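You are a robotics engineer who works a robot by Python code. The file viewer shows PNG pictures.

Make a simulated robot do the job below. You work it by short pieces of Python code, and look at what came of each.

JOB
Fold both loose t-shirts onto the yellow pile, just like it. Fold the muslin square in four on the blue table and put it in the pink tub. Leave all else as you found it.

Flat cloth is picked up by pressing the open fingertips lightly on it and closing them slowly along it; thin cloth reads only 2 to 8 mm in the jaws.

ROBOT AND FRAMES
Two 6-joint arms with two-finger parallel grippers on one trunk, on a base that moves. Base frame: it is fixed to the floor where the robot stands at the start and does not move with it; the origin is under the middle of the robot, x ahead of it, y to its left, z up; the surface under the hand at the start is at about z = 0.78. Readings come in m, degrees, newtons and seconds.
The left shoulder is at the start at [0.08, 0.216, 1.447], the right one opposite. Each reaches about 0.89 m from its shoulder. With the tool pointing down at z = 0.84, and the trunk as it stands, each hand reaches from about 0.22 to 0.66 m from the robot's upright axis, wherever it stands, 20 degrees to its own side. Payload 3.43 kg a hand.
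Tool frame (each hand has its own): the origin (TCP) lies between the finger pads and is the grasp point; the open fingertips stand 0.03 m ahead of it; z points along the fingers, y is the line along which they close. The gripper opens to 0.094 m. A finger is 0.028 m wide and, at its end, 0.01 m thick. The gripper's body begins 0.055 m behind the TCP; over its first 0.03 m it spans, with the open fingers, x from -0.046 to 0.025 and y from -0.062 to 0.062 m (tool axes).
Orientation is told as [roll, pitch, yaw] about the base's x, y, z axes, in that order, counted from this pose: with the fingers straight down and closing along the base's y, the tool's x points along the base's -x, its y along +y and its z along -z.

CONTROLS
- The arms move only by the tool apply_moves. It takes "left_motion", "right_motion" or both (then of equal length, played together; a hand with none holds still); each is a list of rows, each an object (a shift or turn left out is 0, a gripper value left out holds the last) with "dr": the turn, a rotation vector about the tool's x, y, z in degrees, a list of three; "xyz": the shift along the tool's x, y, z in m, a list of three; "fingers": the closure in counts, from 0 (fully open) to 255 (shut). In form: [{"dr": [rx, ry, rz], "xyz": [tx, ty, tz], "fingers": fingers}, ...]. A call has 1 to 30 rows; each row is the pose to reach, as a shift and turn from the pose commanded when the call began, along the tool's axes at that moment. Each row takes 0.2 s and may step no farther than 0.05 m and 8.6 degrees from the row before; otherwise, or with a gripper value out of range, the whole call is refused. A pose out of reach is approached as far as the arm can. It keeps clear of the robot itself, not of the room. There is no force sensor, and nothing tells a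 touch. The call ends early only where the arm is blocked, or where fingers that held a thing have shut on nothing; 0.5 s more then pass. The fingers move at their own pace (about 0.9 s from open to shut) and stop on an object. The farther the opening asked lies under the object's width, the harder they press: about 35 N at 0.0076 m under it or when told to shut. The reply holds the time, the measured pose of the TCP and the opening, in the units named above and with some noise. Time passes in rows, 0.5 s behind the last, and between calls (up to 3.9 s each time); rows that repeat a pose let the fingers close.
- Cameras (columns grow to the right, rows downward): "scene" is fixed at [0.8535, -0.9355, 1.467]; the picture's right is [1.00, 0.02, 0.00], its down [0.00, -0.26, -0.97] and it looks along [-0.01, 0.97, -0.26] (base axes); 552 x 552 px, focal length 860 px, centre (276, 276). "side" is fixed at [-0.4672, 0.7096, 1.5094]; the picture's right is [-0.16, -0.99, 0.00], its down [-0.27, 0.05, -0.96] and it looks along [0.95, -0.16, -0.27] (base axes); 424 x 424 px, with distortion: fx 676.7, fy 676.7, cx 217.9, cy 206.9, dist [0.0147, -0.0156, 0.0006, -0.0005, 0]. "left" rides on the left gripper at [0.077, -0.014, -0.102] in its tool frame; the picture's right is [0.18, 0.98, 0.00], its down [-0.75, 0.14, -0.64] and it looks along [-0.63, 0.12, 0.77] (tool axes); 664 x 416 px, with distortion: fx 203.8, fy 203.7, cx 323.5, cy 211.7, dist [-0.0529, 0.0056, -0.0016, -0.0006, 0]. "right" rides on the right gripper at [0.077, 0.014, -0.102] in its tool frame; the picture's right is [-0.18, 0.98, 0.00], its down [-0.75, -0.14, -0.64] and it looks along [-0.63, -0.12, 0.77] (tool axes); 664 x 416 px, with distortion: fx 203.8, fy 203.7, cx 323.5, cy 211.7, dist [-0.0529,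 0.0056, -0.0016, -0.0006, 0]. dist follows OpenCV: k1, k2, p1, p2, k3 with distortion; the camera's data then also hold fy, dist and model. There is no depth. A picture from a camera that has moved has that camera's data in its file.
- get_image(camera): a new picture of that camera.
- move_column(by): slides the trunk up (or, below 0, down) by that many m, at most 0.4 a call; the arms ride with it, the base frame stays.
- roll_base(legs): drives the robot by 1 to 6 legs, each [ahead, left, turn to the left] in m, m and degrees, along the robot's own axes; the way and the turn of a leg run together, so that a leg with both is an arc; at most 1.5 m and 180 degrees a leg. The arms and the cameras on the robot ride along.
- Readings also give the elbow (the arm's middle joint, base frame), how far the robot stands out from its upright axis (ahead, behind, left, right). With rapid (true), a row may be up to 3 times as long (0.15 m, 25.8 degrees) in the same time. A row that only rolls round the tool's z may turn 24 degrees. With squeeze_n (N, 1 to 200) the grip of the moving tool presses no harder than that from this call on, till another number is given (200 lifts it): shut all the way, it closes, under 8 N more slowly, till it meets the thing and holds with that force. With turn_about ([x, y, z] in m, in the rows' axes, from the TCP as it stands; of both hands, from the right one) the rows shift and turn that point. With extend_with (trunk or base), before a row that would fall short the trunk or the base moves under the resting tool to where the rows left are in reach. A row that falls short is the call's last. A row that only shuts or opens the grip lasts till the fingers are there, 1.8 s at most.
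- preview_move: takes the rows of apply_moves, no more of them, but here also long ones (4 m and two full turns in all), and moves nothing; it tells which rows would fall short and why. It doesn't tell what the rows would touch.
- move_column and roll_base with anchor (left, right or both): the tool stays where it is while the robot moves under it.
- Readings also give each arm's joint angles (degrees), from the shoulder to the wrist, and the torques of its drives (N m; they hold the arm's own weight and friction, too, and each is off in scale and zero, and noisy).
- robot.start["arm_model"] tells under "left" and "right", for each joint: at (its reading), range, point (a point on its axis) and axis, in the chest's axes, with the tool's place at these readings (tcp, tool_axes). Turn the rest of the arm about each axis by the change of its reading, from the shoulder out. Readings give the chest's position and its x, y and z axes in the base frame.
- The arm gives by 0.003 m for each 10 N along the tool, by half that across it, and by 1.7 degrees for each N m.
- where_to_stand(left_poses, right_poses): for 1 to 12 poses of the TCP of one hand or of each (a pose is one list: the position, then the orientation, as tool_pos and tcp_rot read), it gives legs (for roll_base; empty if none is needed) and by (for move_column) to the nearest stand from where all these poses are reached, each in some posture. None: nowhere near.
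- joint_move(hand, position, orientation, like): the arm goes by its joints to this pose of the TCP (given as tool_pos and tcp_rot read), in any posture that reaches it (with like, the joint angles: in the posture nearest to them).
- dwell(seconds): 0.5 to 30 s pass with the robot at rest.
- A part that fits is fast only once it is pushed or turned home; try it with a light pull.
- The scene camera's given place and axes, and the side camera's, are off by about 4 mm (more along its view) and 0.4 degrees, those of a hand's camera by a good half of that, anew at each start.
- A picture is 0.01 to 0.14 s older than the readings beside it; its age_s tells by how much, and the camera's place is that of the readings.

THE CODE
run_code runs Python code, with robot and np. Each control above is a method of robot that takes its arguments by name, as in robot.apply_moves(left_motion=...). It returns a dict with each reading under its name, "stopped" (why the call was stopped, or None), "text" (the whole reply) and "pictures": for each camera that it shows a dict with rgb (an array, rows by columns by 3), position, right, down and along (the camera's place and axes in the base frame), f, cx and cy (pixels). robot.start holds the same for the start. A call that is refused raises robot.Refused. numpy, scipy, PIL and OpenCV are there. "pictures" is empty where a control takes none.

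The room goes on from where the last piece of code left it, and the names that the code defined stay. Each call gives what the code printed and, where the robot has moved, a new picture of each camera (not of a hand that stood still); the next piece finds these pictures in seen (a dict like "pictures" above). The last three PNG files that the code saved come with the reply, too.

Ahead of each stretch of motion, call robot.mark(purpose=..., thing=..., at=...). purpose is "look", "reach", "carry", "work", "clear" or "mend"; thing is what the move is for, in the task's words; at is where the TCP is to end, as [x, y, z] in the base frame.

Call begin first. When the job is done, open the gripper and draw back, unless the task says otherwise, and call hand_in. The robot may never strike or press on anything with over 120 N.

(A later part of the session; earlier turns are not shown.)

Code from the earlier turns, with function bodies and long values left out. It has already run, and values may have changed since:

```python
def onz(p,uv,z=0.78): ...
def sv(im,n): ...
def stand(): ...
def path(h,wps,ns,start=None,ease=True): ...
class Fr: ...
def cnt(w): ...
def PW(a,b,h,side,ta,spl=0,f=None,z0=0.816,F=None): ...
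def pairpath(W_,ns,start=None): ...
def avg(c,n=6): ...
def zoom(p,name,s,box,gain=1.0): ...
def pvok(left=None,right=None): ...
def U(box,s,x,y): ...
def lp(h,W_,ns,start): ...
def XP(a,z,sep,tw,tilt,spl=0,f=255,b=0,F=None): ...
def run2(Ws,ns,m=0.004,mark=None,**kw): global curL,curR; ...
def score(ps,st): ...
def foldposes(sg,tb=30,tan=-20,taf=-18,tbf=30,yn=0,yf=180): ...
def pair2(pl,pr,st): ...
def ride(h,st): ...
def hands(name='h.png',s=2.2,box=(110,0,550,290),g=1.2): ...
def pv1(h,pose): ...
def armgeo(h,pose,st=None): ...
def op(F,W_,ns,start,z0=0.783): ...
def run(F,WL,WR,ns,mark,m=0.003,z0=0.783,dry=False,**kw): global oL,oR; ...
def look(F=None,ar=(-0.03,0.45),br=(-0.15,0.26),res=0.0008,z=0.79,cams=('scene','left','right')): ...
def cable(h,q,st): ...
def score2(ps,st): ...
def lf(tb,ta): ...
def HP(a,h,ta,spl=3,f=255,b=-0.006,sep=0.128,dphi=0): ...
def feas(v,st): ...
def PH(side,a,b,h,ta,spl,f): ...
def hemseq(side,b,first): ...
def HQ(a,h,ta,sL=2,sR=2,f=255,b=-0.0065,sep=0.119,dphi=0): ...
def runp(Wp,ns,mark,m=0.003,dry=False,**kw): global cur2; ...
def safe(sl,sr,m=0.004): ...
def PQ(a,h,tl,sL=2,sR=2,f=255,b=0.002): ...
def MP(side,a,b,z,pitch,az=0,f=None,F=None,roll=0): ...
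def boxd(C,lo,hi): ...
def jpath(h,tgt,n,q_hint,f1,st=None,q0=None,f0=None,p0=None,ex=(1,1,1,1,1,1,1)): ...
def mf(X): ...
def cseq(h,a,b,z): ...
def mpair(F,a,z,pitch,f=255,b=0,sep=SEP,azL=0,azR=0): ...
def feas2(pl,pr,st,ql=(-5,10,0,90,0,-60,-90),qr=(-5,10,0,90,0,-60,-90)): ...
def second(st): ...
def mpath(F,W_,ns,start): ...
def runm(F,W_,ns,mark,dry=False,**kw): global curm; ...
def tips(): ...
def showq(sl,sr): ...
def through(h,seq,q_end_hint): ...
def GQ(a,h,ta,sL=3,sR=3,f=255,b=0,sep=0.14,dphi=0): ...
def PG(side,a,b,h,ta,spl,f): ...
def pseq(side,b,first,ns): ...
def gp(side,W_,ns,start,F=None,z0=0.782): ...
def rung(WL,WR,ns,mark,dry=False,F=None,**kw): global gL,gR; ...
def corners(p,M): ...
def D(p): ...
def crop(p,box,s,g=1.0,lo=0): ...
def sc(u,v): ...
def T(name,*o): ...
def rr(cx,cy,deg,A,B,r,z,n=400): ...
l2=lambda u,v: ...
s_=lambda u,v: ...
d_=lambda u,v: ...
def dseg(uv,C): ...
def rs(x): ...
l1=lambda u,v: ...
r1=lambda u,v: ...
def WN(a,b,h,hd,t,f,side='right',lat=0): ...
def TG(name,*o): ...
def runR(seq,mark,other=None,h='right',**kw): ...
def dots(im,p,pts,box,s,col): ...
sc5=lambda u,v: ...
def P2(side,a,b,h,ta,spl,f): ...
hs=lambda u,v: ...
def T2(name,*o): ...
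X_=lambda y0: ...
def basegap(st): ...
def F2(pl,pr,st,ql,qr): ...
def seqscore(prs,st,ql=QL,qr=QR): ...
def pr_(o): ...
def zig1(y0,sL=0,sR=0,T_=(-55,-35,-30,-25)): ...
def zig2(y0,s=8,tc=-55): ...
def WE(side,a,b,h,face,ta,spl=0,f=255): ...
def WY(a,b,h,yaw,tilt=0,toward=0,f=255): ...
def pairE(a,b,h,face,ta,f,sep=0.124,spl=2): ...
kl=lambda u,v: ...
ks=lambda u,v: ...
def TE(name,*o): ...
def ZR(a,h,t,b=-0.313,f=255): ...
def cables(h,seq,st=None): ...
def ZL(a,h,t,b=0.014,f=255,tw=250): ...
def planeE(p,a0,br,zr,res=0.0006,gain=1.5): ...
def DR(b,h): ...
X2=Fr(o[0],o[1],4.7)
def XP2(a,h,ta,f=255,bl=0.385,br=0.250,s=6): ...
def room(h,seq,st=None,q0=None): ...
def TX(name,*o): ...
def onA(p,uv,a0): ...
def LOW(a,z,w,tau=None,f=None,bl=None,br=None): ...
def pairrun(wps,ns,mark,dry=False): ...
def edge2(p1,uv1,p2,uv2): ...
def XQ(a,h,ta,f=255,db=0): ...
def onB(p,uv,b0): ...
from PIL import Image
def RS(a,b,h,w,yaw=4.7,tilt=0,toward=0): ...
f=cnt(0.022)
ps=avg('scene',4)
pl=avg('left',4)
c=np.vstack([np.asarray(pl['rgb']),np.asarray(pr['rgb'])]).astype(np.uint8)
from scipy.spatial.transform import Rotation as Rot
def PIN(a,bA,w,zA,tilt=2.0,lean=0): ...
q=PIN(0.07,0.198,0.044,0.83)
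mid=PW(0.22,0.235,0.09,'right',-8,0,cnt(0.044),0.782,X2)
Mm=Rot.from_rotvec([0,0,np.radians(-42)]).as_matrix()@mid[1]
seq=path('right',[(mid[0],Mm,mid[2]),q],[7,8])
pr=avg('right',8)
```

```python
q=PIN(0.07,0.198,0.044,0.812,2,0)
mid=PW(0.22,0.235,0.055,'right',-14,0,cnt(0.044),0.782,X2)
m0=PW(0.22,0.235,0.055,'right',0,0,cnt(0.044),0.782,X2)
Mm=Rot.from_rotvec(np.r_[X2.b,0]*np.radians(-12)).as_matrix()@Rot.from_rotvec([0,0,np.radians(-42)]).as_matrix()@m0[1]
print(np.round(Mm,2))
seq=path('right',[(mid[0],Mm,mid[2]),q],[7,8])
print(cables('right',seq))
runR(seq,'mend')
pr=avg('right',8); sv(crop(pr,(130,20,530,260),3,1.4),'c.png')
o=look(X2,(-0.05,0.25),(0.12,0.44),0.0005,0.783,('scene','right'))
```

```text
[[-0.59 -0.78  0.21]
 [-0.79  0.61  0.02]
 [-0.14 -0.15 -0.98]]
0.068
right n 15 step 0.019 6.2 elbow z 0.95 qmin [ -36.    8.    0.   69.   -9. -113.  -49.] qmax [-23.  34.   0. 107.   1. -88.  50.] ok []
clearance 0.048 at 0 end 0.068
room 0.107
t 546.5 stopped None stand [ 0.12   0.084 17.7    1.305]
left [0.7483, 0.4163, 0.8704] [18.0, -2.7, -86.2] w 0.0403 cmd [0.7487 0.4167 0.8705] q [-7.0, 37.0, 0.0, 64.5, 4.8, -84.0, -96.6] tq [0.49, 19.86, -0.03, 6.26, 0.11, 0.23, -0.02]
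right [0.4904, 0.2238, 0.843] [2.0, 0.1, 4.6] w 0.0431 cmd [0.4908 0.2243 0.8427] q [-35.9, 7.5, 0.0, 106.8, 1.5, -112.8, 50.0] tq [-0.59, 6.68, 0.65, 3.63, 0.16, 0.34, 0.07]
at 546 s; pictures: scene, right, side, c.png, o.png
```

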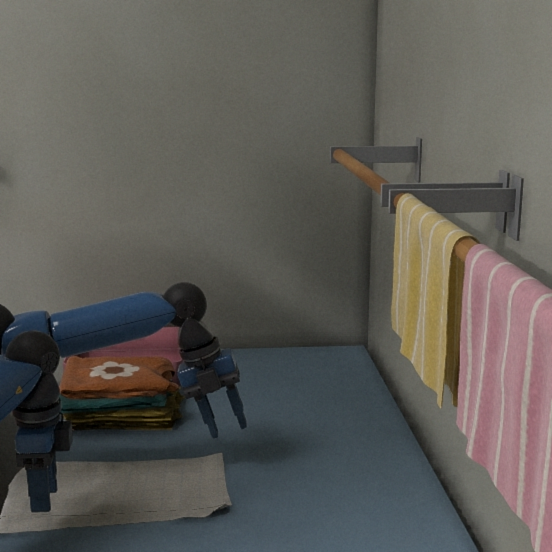

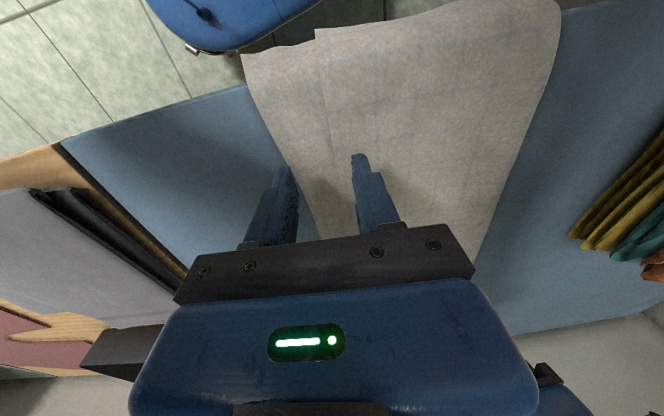

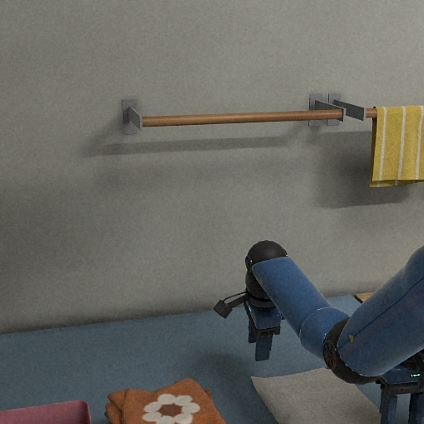

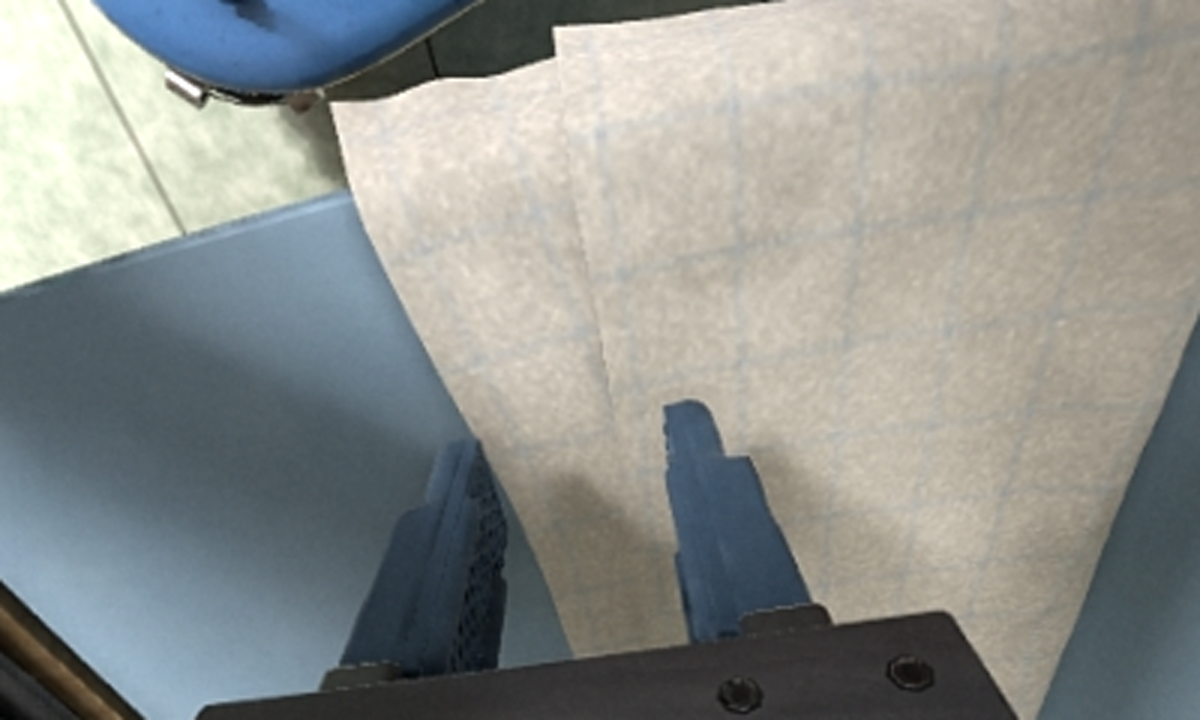

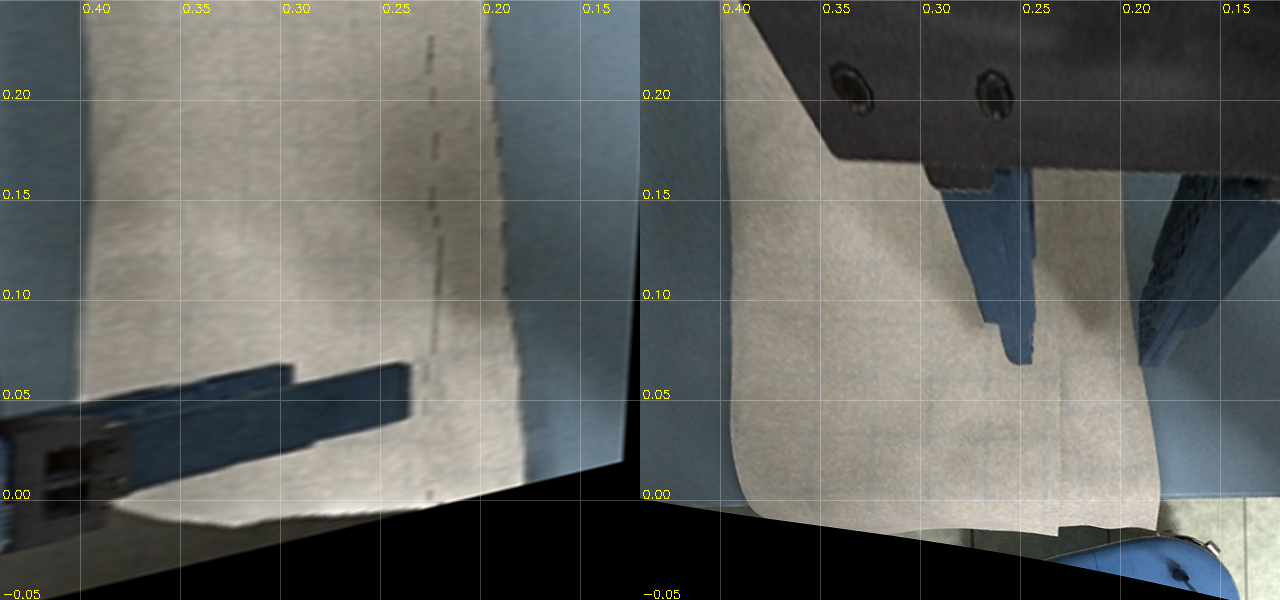

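```python
a0=0.055;bA=0.1965;zA=0.7805
seq=path('right',[PIN(a0,bA,0.044,0.790,3),PIN(a0,bA,0.044,zA,3)],[3,3])
runR(seq,'mend')
pr=avg('right',6); sv(crop(pr,(130,0,530,240),3,1.4),'c.png')
```

```text
right n 6 step 0.011 0.3 elbow z 0.95 qmin [ -37.    4.    0.  105.    2. -111.   50.] qmax [ -37.    6.    0.  107.    2. -107.   51.] ok []
clearance 0.074 at 0 end 0.078
room 0.075
t 547.8 stopped None stand [ 0.12   0.084 17.7    1.305]
left [0.7482, 0.4163, 0.8706] [18.0, -2.7, -86.2] w 0.0403 cmd [0.7487 0.4167 0.8705] q [-7.0, 37.0, 0.0, 64.5, 4.8, -83.9, -96.6] tq [0.48, 19.97, -0.17, 5.93, 0.14, 0.28, -0.03]
right [0.4761, 0.2211, 0.8131] [2.7, 0.1, 4.6] w 0.0431 cmd [0.476  0.221  0.8116] q [-37.1, 4.4, 0.0, 105.1, 1.9, -107.5, 51.2] tq [-1.52, 4.63, -0.11, 2.43, 0.01, 0.53, 0.12]
at 548 s; pictures: scene, right, side, c.png
```

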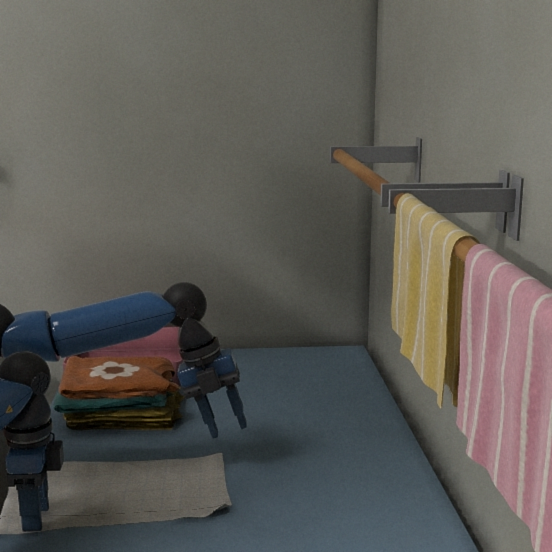

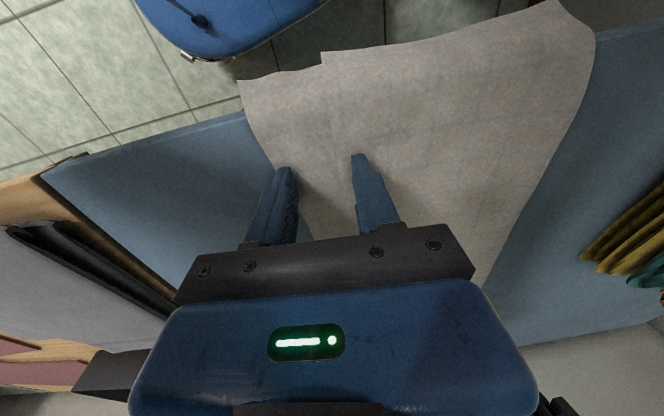

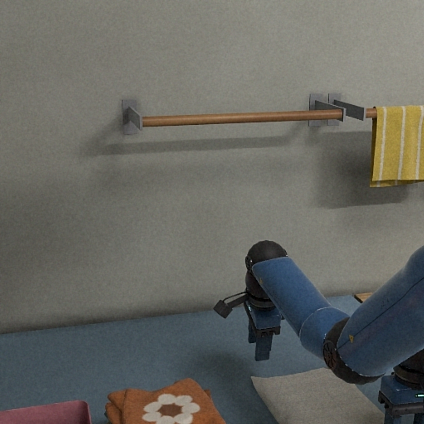

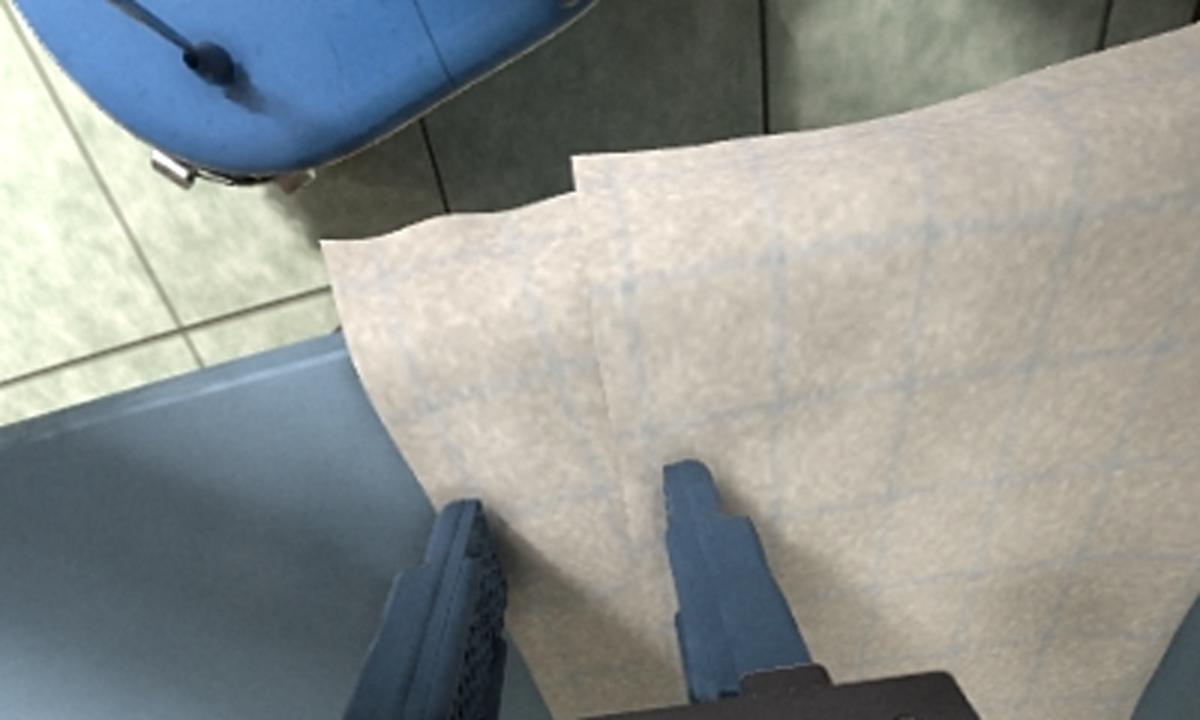

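```python
seq=[PIN(a0,bA,w,zA+0.0004,3) for w in np.linspace(0.044,0.028,5)[1:]]
runR(seq,'mend')
pr=avg('right',6); sv(crop(pr,(130,0,530,240),3,1.4),'c.png')
o=look(X2,(-0.05,0.37),(0.12,0.44),0.0005,0.783,('scene','right'))
```

```text
right n 4 step 0.002 0.0 elbow z 0.95 qmin [ -37.    3.    0.  105.    2. -107.   50.] qmax [ -37.    4.    0.  106.    2. -107.   51.] ok []
clearance 0.079 at 0 end 0.085
room 0.075
t 549.1 stopped None stand [ 0.12   0.084 17.7    1.305]
left [0.7482, 0.4163, 0.8704] [18.0, -2.7, -86.2] w 0.0403 cmd [0.7487 0.4167 0.8705] q [-7.0, 37.0, 0.0, 64.5, 4.8, -83.9, -96.6] tq [0.5, 20.07, -0.07, 6.2, 0.14, 0.22, -0.03]
right [0.477, 0.2133, 0.8128] [2.7, 0.0, 4.6] w 0.027 cmd [0.4767 0.213  0.8116] q [-36.4, 3.4, 0.0, 106.2, 1.8, -107.5, 50.5] tq [-0.75, 4.81, 0.47, 3.06, 0.08, 0.45, 0.11]
at 549 s; pictures: scene, right, side, c.png, o.png
```

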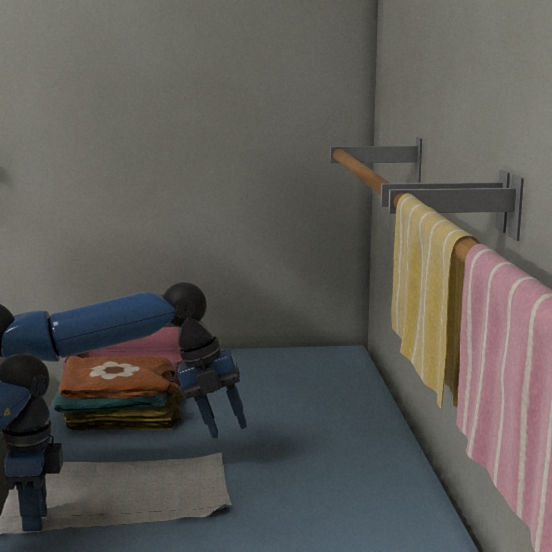

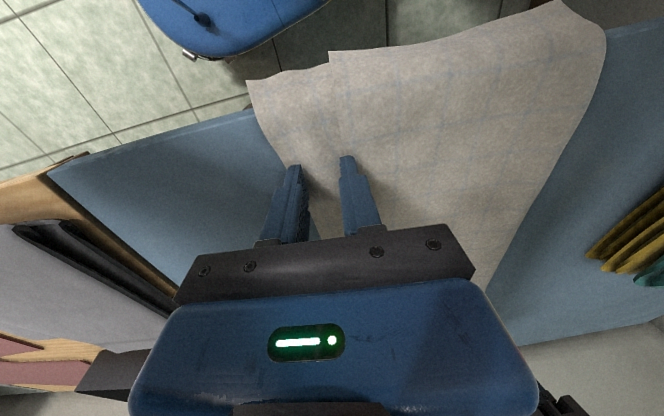

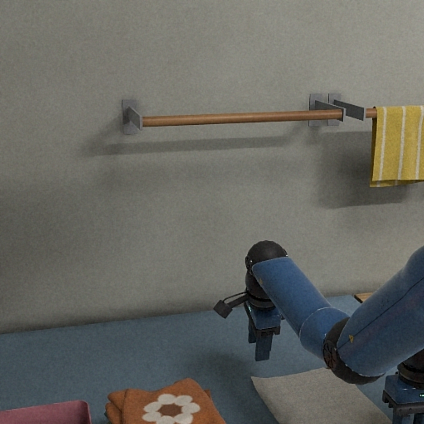

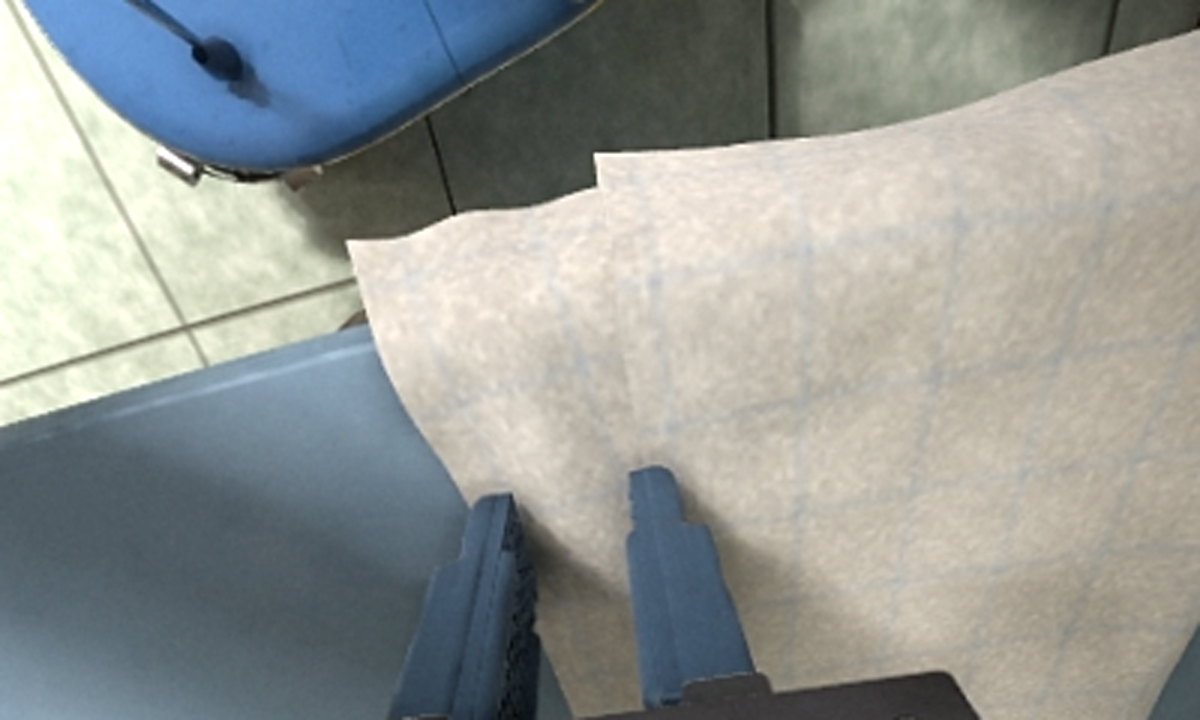

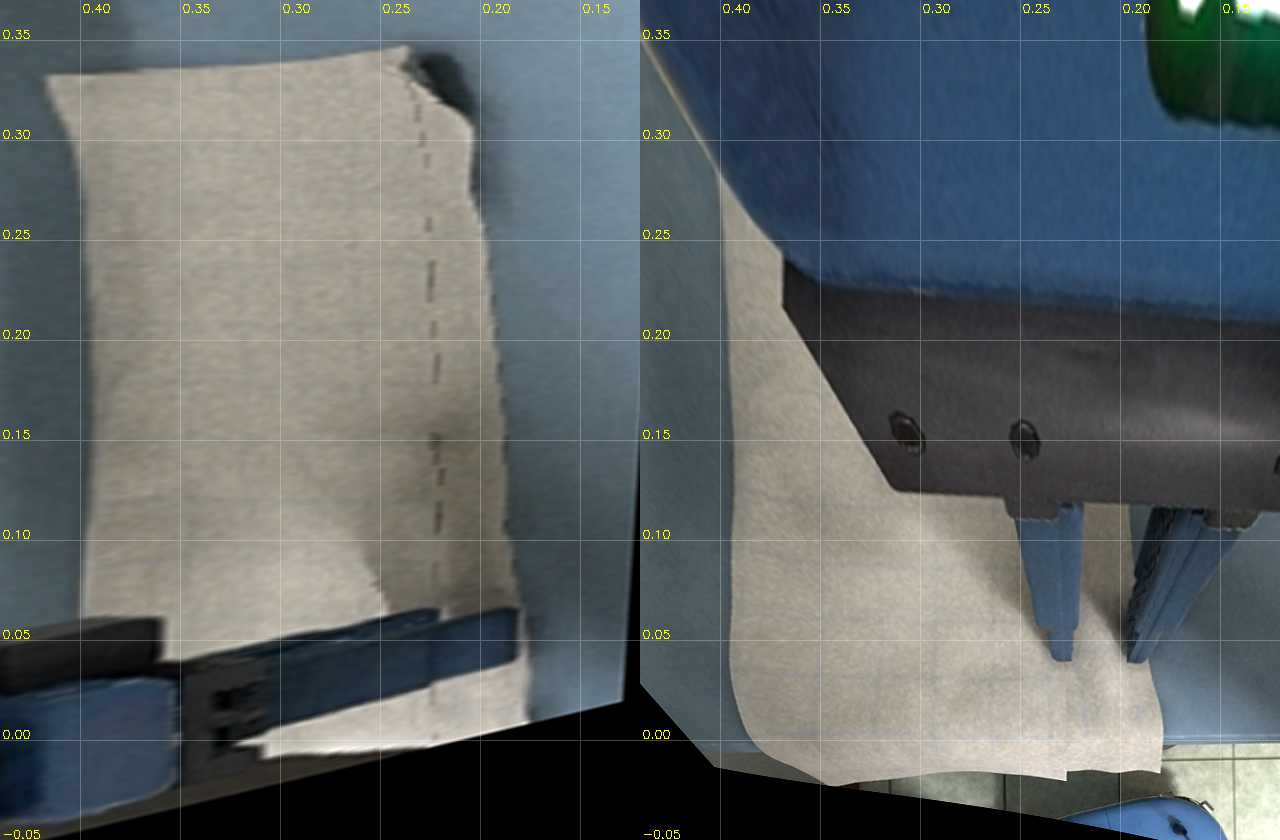

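```python
seq=[PIN(a0,bA,0.036,zA+0.0006,4.5),PIN(a0,bA,0.046,zA+0.0006,4.5),PIN(a0,bA,0.046,zA+0.0006,3),PIN(a0,bA,0.046,zA+0.0004,0.0)]
seq+=[PIN(a0,bA,w,zA+0.0004,0.0) for w in np.linspace(0.046,0.030,5)[1:]]
runR(seq,'mend')
pr=avg('right',6); sv(crop(pr,(130,0,530,240),3,1.4),'c.png')
o=look(X2,(-0.05,0.37),(0.12,0.44),0.0005,0.783,('scene','right'))
```

```text
right n 8 step 0.005 3.0 elbow z 0.95 qmin [ -39.    3.    0.  103.    0. -109.   50.] qmax [ -36.    6.    0.  106.    3. -106.   52.] ok []
clearance 0.065 at 3 end 0.072
room 0.075
t 551.1 stopped None stand [ 0.12   0.084 17.7    1.305]
left [0.7482, 0.4165, 0.8704] [18.0, -2.7, -86.2] w 0.0403 cmd [0.7487 0.4167 0.8705] q [-7.0, 37.0, 0.0, 64.5, 4.8, -83.9, -96.6] tq [0.4, 20.03, -0.12, 6.18, 0.13, 0.21, -0.03]
right [0.4769, 0.2163, 0.8121] [0.2, -0.3, 4.7] w 0.0295 cmd [0.4765 0.2156 0.8109] q [-37.6, 4.8, 0.0, 104.5, -0.1, -109.0, 51.0] tq [-0.58, 4.0, -0.19, 3.31, -0.11, 0.13, 0.02]
at 551 s; pictures: scene, right, side, c.png, o.png
```

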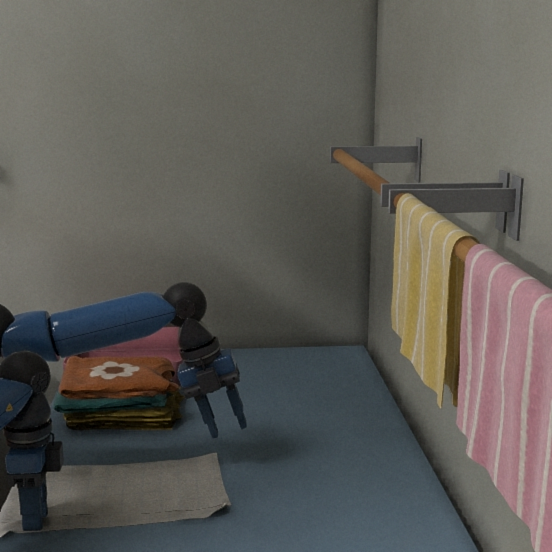

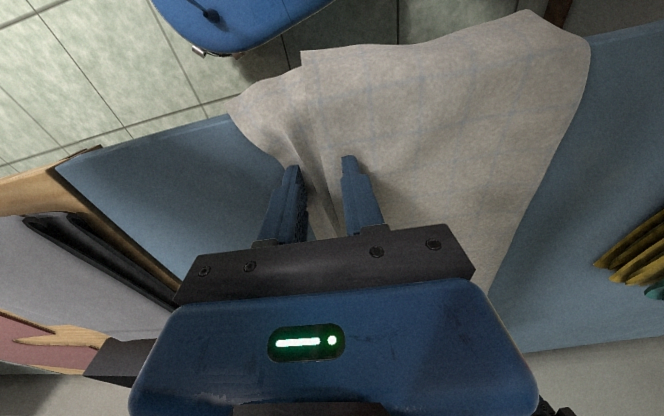

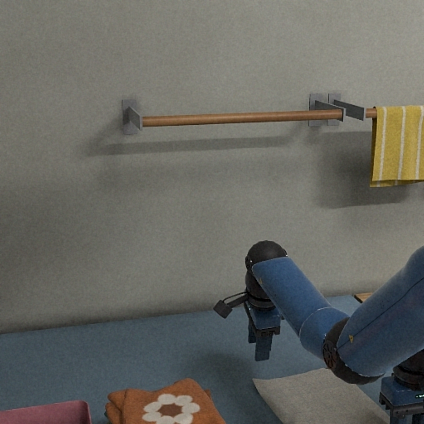

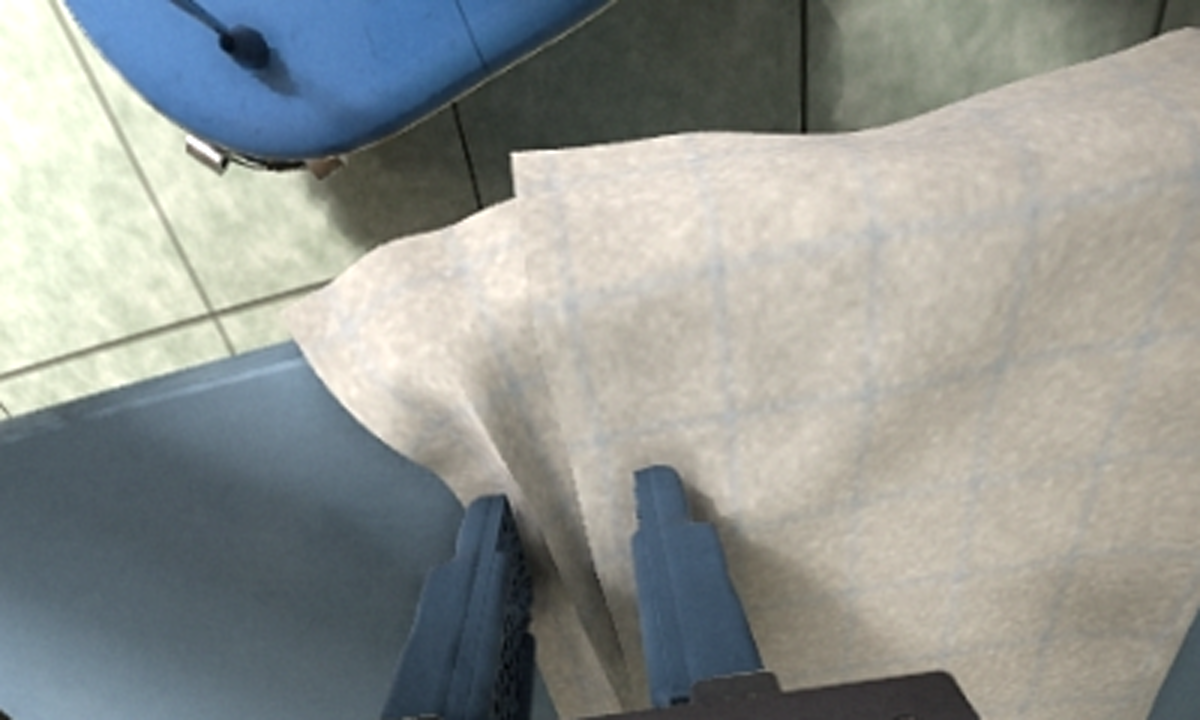

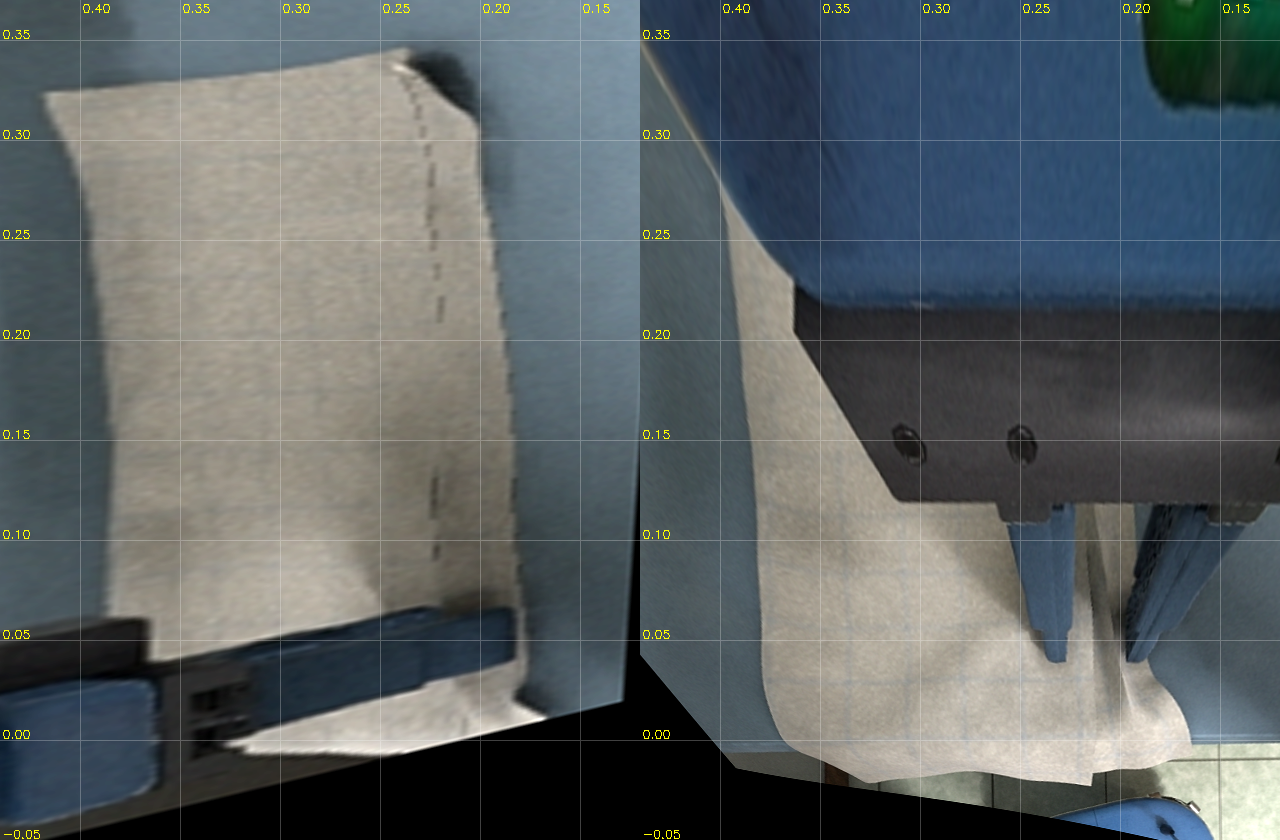

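```python
bB=bA+0.030
seq=[PIN(a0,bB-w,w,zA+0.0004,0.0) for w in np.linspace(0.030,0.047,5)[1:]]
seq+=[seq[-1],PIN(a0,bB-0.047,0.047,0.790,0),PIN(a0+0.01,bB-0.047,0.047,0.806,0)]
runR(seq,'mend')
pr=avg('right',6); sv(crop(pr,(130,0,530,240),3,1.4),'c.png')
o=look(X2,(-0.05,0.37),(0.12,0.44),0.0005,0.783,('scene','right'))
```

```text
right n 7 step 0.019 0.0 elbow z 0.95 qmin [ -38.    4.    0.  104.    0. -113.   49.] qmax [ -36.    6.    0.  108.    0. -109.   51.] ok []
clearance 0.074 at 0 end 0.082
room 0.077
t 553.0 stopped None stand [ 0.12   0.084 17.7    1.305]
left [0.7487, 0.4165, 0.8701] [18.0, -2.7, -86.2] w 0.0403 cmd [0.7487 0.4167 0.8705] q [-7.0, 37.0, 0.0, 64.5, 4.8, -84.0, -96.6] tq [0.53, 20.15, -0.07, 6.14, 0.15, 0.19, -0.02]
right [0.4873, 0.2081, 0.8354] [0.1, -0.2, 4.6] w 0.0465 cmd [0.4871 0.208  0.836 ] q [-35.7, 5.6, 0.0, 107.9, -0.1, -113.2, 49.1] tq [-0.85, 6.29, 0.34, 3.9, 0.01, 0.3, -0.07]
at 553 s; pictures: scene, right, side, c.png, o.png
```

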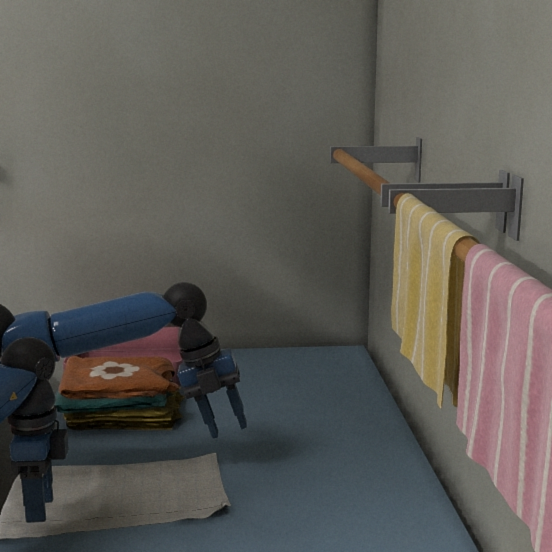

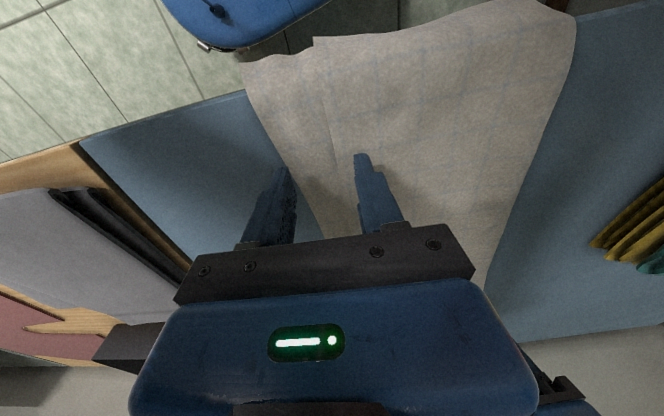

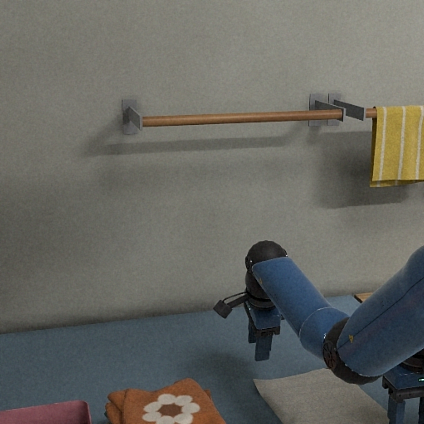

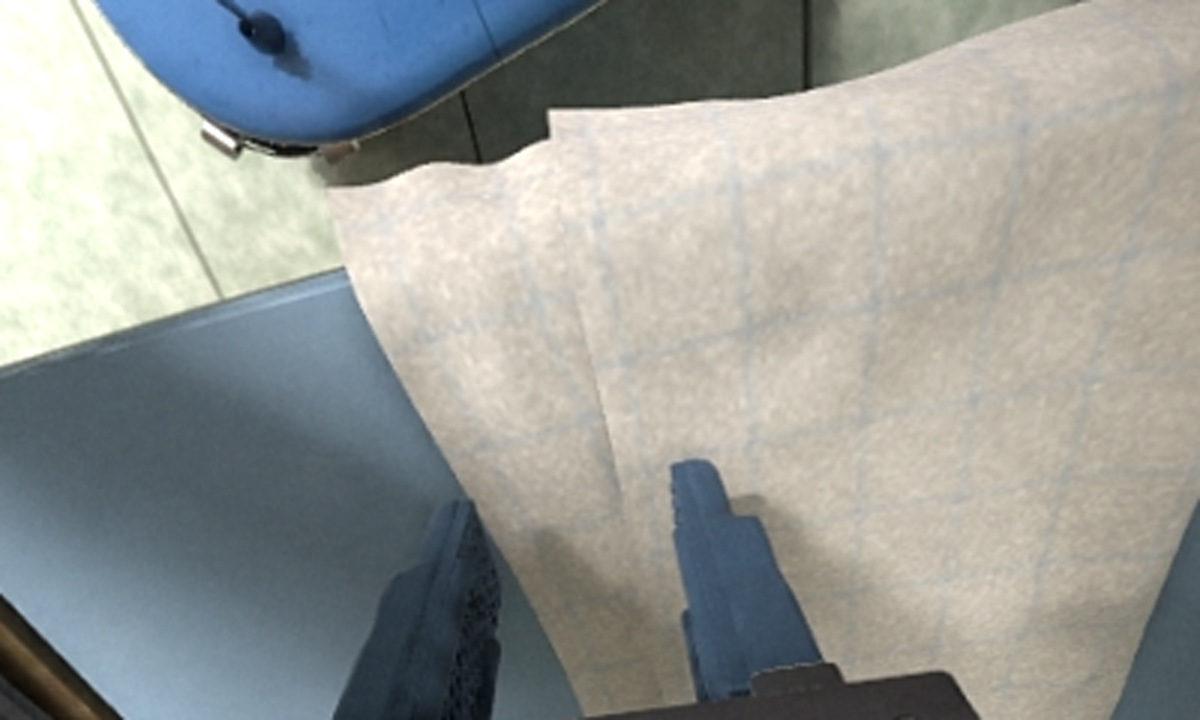

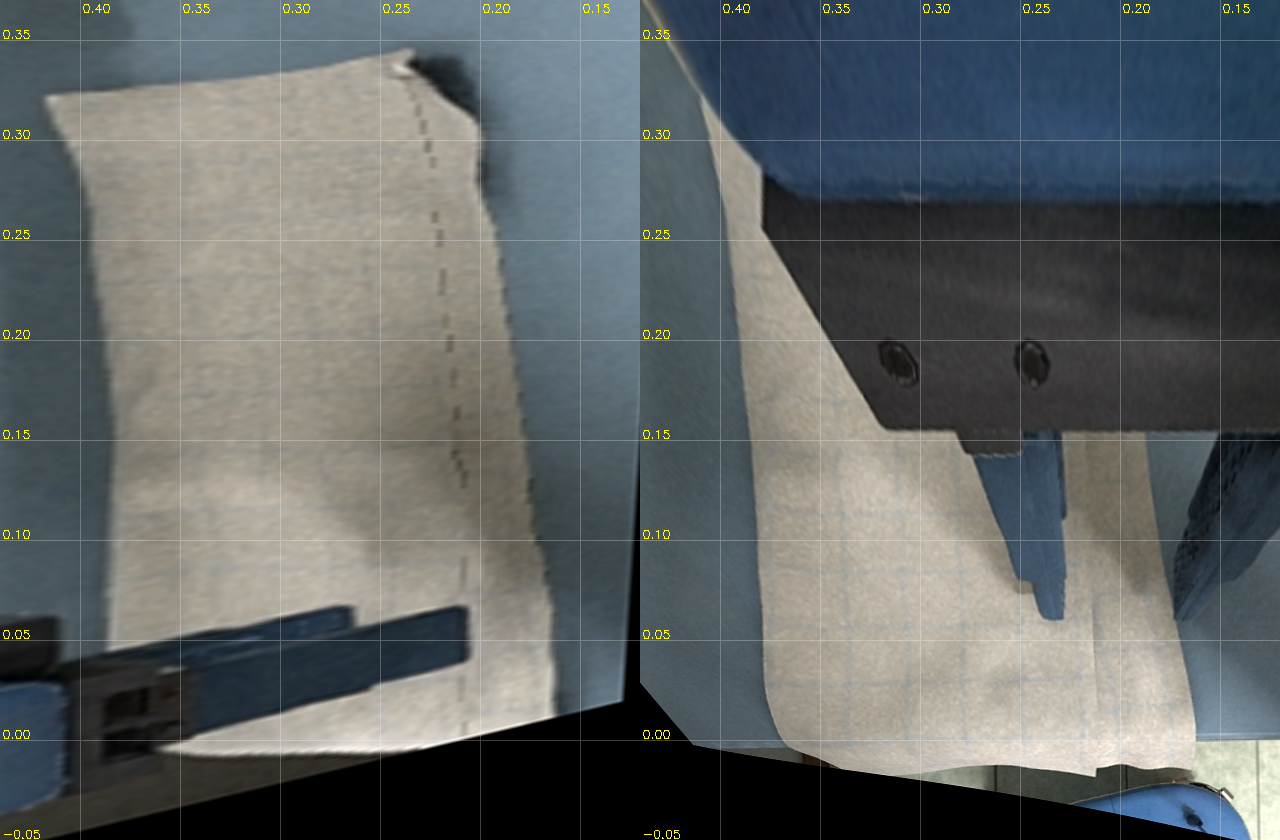

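```python
Y2=Fr(X2.o[0],X2.o[1],94.7)
print(Y2.a,Y2.b)
def YP(b,h,ta,f=255,aL=0.02,aR=0.325,db=0.0,sL=0,sR=0):
    return (PW(b,-aL,h,'left',ta,sL,f,0.782,Y2),PW(b+db,-aR,h,'right',ta,sR,f,0.782,Y2))
print(YP(0.2,0,0,sR=-15))
keyp=[YP(0.175,0.0,0,db=0.045),YP(0.22,0.2,-30,sR=-8),YP(0.33,0.39,-52,sR=-10),YP(0.21,0.19,-35,sR=-8),YP(0.38,0.015,-15,sR=-8),YP(0.425,0.015,-20,sR=-8)]
out=[]
for x in (0.16,0.22,0.28,0.34):
  for y in (-0.30,-0.22,-0.14,-0.06):
    for hd in (45,60,75,90):
      g=basegap((x,y,hd,1.35))
      if g<0.03: continue
      for z in (1.33,1.40):
        st=(x,y,hd,z)
        o=[feas2(p[0],p[1],st) for p in (keyp[0],keyp[5])]
        if all(s.startswith('ok') or s[1:3] in('00','01','02') for s in o):
            o+= [feas2(p[0],p[1],st) for p in (keyp[2],keyp[3])]
        out.append((st,round(g,3),o))
        print(st,round(g,3),o)
```

```text
[-0.08193851  0.99663739] [-0.99663739 -0.08193851]
((array([0.4425316, 0.201294 , 0.812    ]), array([[-0.99663739, -0.08193851,  0.        ],
       [-0.08193851,  0.99663739,  0.        ],
       [ 0.        ,  0.        , -1.        ]]), 255), (array([0.73876754, 0.22564903, 0.81097777]), array([[ 9.62677791e-01,  8.19385086e-02,  2.57948737e-01],
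       [ 7.91465217e-02, -9.96637387e-01,  2.12072466e-02],
       [ 2.58819045e-01, -1.01776291e-16, -9.65925826e-01]]), 255))
(0.16, -0.3, 45, 1.33) 0.115 ['e99149/113/ 78', 'e99134/100/ 72']
(0.16, -0.3, 45, 1.4) 0.115 ['e99145/113/ 78', 'e99133/100/ 73']
(0.16, -0.3, 60, 1.33) 0.119 ['e69144/ 92/ 78', 'e99148/118/ 76']
(0.16, -0.3, 60, 1.4) 0.119 ['e99150/ 92/ 78', 'e99160/119/ 88']
(0.16, -0.3, 75, 1.33) 0.117 ['e22132/ 61/ 78', 'e99179/ 90/ 86']
(0.16, -0.3, 75, 1.4) 0.117 ['e57147/ 61/ 81', 'e99192/ 91/106']
(0.16, -0.3, 90, 1.33) 0.105 ['e26114/ 29/ 78', 'e99175/ 59/ 78']
(0.16, -0.3, 90, 1.4) 0.105 ['e61146/ 29/ 82', 'e99186/ 59/ 94']
(0.16, -0.22, 45, 1.33) 0.109 ['e60137/105/ 78', 'e99139/104/ 72']
(0.16, -0.22, 45, 1.4) 0.109 ['e95143/105/ 78', 'e99132/104/ 72']
(0.16, -0.22, 60, 1.33) 0.09 ['e09127/ 75/ 78', 'e93153/108/ 72']
(0.16, -0.22, 60, 1.4) 0.09 ['e44139/ 75/ 78', 'e99149/108/ 73']
(0.16, -0.22, 75, 1.33) 0.071 ['ok 101/ 43/ 78', 'e39154/ 78/ 74']
(0.16, -0.22, 75, 1.4) 0.071 ['e02128/ 43/ 78', 'e77170/ 79/ 88']
(0.16, -0.22, 90, 1.33) 0.07 ['e00 77/ 13/ 78', 'e74151/ 47/ 68']
(0.16, -0.22, 90, 1.4) 0.07 ['e21 95/ 12/ 78', 'e99169/ 48/ 77']
(0.16, -0.14, 45, 1.33) 0.076 ['e03119/ 83/ 78', 'e81147/110/ 72']
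(0.16, -0.14, 45, 1.4) 0.076 ['e38129/ 83/ 78', 'e99148/110/ 72']
(0.16, -0.14, 60, 1.33) 0.051 ['ok  94/ 53/ 78', 'e23144/ 96/ 72']
(0.16, -0.14, 60, 1.4) 0.051 ['ok 108/ 53/ 78', 'e61147/ 96/ 72']
(0.16, -0.14, 75, 1.33) 0.044 ['ok  74/ 23/ 78', 'ok 130/ 64/ 68', 'e00 91/ 14/212', 'e00 55/ -6/145']
(0.16, -0.14, 75, 1.4) 0.044 ['ok  82/ 23/ 78', 'e12147/ 65/ 71']
(0.16, -0.14, 90, 1.33) 0.057 ['e00 45/ -5/ 78', 'e22118/ 33/ 68']
(0.16, -0.14, 90, 1.4) 0.057 ['e00 51/ -5/ 78', 'e59132/ 34/ 68']
(0.16, -0.06, 45, 1.33) 0.046 ['ok  80/ 56/ 78', 'e13138/109/ 70']
(0.16, -0.06, 45, 1.4) 0.046 ['ok  96/ 56/ 78', 'e52141/109/ 72']
(0.16, -0.06, 60, 1.33) 0.035 ['ok  66/ 27/ 78', 'ok 124/ 79/ 68', 'e34 82/ 14/208', 'e46 40/ -8/142']
(0.16, -0.06, 60, 1.4) 0.035 ['ok  72/ 27/ 78', 'ok 137/ 79/ 68', 'e19 89/ 16/245', 'e08 44/ -7/203']
(0.16, -0.06, 90, 1.33) 0.039 ['e00  0/-26/ 78', 'ok  94/ 16/ 68', 'e00  0/-35/189', 'e00-54/-54/133']
(0.16, -0.06, 90, 1.4) 0.039 ['e00  7/-26/ 78', 'e15 95/ 17/ 68']
(0.22, -0.3, 45, 1.33) 0.055 ['e96162/105/ 78', 'e99147/ 92/ 72']
(0.22, -0.3, 45, 1.4) 0.055 ['e99161/105/ 78', 'e99145/ 92/ 72']
(0.22, -0.3, 60, 1.33) 0.059 ['e42159/101/ 78', 'e99153/121/ 72']
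(0.22, -0.3, 60, 1.4) 0.059 ['e77164/101/ 78', 'e99158/121/ 78']
(0.22, -0.3, 75, 1.33) 0.075 ['ok 140/ 70/ 78', 'e86179/ 98/ 79']
(0.22, -0.3, 75, 1.4) 0.075 ['e30158/ 70/ 78', 'e99190/ 98/ 94']
(0.22, -0.3, 90, 1.33) 0.057 ['ok 119/ 38/ 78', 'e95180/ 67/ 74']
(0.22, -0.3, 90, 1.4) 0.057 ['e21138/ 38/ 78', 'e99192/ 68/ 87']
(0.22, -0.22, 45, 1.33) 0.049 ['e32151/111/ 78', 'e99153/ 96/ 72']
(0.22, -0.22, 45, 1.4) 0.049 ['e67157/111/ 78', 'e99147/ 96/ 72']
(0.22, -0.22, 60, 1.33) 0.045 ['ok 132/ 83/ 78', 'e68164/116/ 72']
(0.22, -0.22, 60, 1.4) 0.045 ['e16153/ 83/ 78', 'e99161/116/ 72']
at 553 s; pictures: none, as the robot has not moved
```

```python
import time
t0=time.time()
def sc(s):
    ok=s.startswith('ok') or s[:3]=='e00'
    v=[int(x) for x in s[3:].split('/')]
    return (min(v) if ok else -100-int(s[1:3]))
def best(b,h,tas,st,sLs=(0,),sRs=(-10,),**kw):
    r=[]
    for ta in tas:
      for sL in sLs:
        for sR in sRs:
            p=YP(b,h,ta,sL=sL,sR=sR,**kw); s=feas2(p[0],p[1],st); r.append((sc(s),ta,sL,sR,s))
    return max(r)
for x,y,hd in [(0.16,-0.06,45),(0.16,-0.06,52),(0.15,-0.10,50),(0.15,-0.10,58),(0.16,-0.14,55),(0.16,-0.14,62),(0.18,-0.18,60),(0.14,-0.02,40),(0.16,0.0,38),(0.17,0.02,32)]:
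    st=(x,y,hd,1.33); sh=(x,y,hd,1.48)
    print((x,y,hd),round(basegap(st),3),'pinch',best(0.175,0,(0,),st,sRs=(0,),db=0.045)[4],'| hang',best(0.29,0.39,(-35,-50),sh)[1:],'| mid',best(0.17,0.19,(-10,-25),sh)[1:],best(0.17,0.19,(-25,-40),st)[1:],'| end',best(0.38,0.015,(-18,),st)[4])
print(time.time()-t0)
```

```text
(0.16, -0.06, 45) 0.046 pinch ok  80/ 56/ 78 | hang (-50, 0, -10, 'e33 97/ 31/315') | mid (-10, 0, -10, 'ok  60/ 39/253') (-40, 0, -10, 'e75 46/ -2/144') | end ok 120/100/ 70
(0.16, -0.06, 52) 0.039 pinch ok  74/ 42/ 78 | hang (-50, 0, -10, 'e24 84/ 18/306') | mid (-10, 0, -10, 'ok  52/ 26/253') (-40, 0, -10, 'e64 25/-14/138') | end ok 117/ 85/ 70
(0.15, -0.1, 50) 0.06 pinch ok  88/ 60/ 78 | hang (-50, 0, -10, 'e10110/ 37/322') | mid (-10, 0, -10, 'ok  68/ 44/253') (-40, 0, -10, 'e51 52/  4/148') | end ok 128/ 98/ 70
(0.15, -0.1, 58) 0.051 pinch ok  79/ 44/ 78 | hang (-50, 0, -10, 'ok  94/ 22/311') | mid (-10, 0, -10, 'ok  58/ 28/253') (-40, 0, -10, 'e39 32/ -9/141') | end ok 119/ 82/ 70
(0.16, -0.14, 55) 0.057 pinch ok  99/ 63/ 78 | hang (-50, 0, -10, 'ok 121/ 42/323') | mid (-10, 0, -10, 'ok  79/ 48/253') (-40, 0, -10, 'e32 68/  9/147') | end e07136/ 98/ 71
(0.16, -0.14, 62) 0.049 pinch ok  92/ 49/ 78 | hang (-50, 0, -10, 'ok 109/ 28/313') | mid (-10, 0, -10, 'ok  70/ 34/253') (-40, 0, -10, 'e21 51/ -2/141') | end ok 128/ 84/ 70
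(0.18, -0.18, 60) 0.051 pinch ok 111/ 67/ 78 | hang (-50, 0, -10, 'ok 130/ 47/323') | mid (-10, 0, -10, 'ok  91/ 53/253') (-40, 0, -10, 'e14 87/ 15/145') | end e13143/ 99/ 71
(0.14, -0.02, 40) 0.067 pinch ok  63/ 51/ 78 | hang (-50, 0, -10, 'e54 80/ 26/306') | mid (-10, 0, -10, 'ok  46/ 34/253') (-40, 0, -10, 'e91 29/ -5/149') | end ok 107/ 96/ 70
(0.16, 0.0, 38) 0.048 pinch ok  63/ 46/ 78 | hang (-50, 0, -10, 'e69 80/ 20/282') | mid (-10, 0, -10, 'ok  44/ 28/253') (-25, 0, -10, 'e99 60/  4/156') | end ok 108/ 96/ 70
(0.17, 0.02, 32) 0.046 pinch ok  62/ 48/ 78 | hang (-50, 0, -10, 'e90 90/ 22/251') | mid (-10, 0, -10, 'e07 46/ 29/250') (-25, 0, -10, 'e99 66/  5/157') | end ok 107/102/ 70
3.3129043579101562
at 553 s; pictures: none, as the robot has not moved
```

```python
AX=np.r_[X2.a,0];BX=np.r_[X2.b,0]
def HP(a,b,h,ta=0,s=0,f=255,yaw=0):
    M=Rot.from_rotvec([0,0,np.radians(yaw)]).as_matrix()@np.c_[-AX,BX,[0,0,-1]]
    M=Rot.from_rotvec(-AX*np.radians(ta)).as_matrix()@Rot.from_rotvec(-BX*np.radians(s)).as_matrix()@M
    return (np.r_[X2.o+a*X2.a+b*X2.b,0.782+h]-M[:,2]*0.03,M,f)
print(np.round(HP(0.02,0.2,0,-20)[1],2),np.round(YP(0.2,0,-20)[0][1],2))
ST2=(0.155,-0.135,60,stand()[3])
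pR=HP(0.315,0.205,0.06,0,0,cnt(0.05)); pL=HP(0.13,0.37,0.06,0,14,cnt(0.045),-42)
s0=np.array(stand()); s1=np.array(ST2)
def ride(p,s0,s):
    R=Rot.from_euler('z',s[2]-s0[2],degrees=True).as_matrix()
    return (R@(p[0]-np.r_[s0[:2],0])+np.r_[s[:2],0]+[0,0,s[3]-s0[3]],R@p[1],p[2])
for t in np.linspace(0,1,7):
    st=s0+(s1-s0)*t; l=ride(pL,s0,st)
    print(np.round(st,3),round(basegap(st),3),np.round(l[0],3),feas2(l,pR,tuple(st)))
sl=path('left',[pL],[12]); sr=path('right',[HP(0.17,0.195,0.05,0,6,cnt(0.048)),pR],[6,6])
print(cables('left',sl),cables('right',sr),safe(sl,sr))
```

```text
[[-1.   -0.08 -0.03]
 [-0.08  0.94  0.34]
 [ 0.    0.34 -0.94]] [[-1.   -0.08 -0.03]
 [-0.08  0.94  0.34]
 [-0.    0.34 -0.94]]
[ 0.12   0.084 17.7    1.305] 0.11 [0.531 0.379 0.871] ok 128/109/109
[ 0.126  0.047 24.75   1.305] 0.097 [0.497 0.391 0.871] ok 155/116/112
[1.320e-01 1.100e-02 3.180e+01 1.305e+00] 0.085 [0.458 0.397 0.871] ok 186/123/107
[ 1.370e-01 -2.600e-02  3.885e+01  1.305e+00] 0.072 [0.414 0.398 0.871] ok 219/124/107
[ 0.143 -0.062 45.9    1.305] 0.062 [0.366 0.393 0.871] ok 255/124/123
[ 0.149 -0.099 52.95   1.305] 0.056 [0.314 0.38  0.871] ok 294/124/123
[ 0.155 -0.135 60.     1.305] 0.054 [0.26  0.36  0.871] ok 311/124/108
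left n 12 step 0.018 4.0 elbow z 0.95 qmin [  -8.    4.    0.   71.    1. -105.  -92.] qmax [ -7.  33.   0. 115.   5. -87. -47.] ok []
right n 12 step 0.028 1.0 elbow z 0.95 qmin [ -35.    7.    0.   62.   -4. -113.   30.] qmax [ -17.   39.    0.  107.   -0. -102.   47.] ok []
clearance 0.057 at 6 end 0.128
room 0.083
0.125 0.072 True
at 553 s; pictures: scene, side
```

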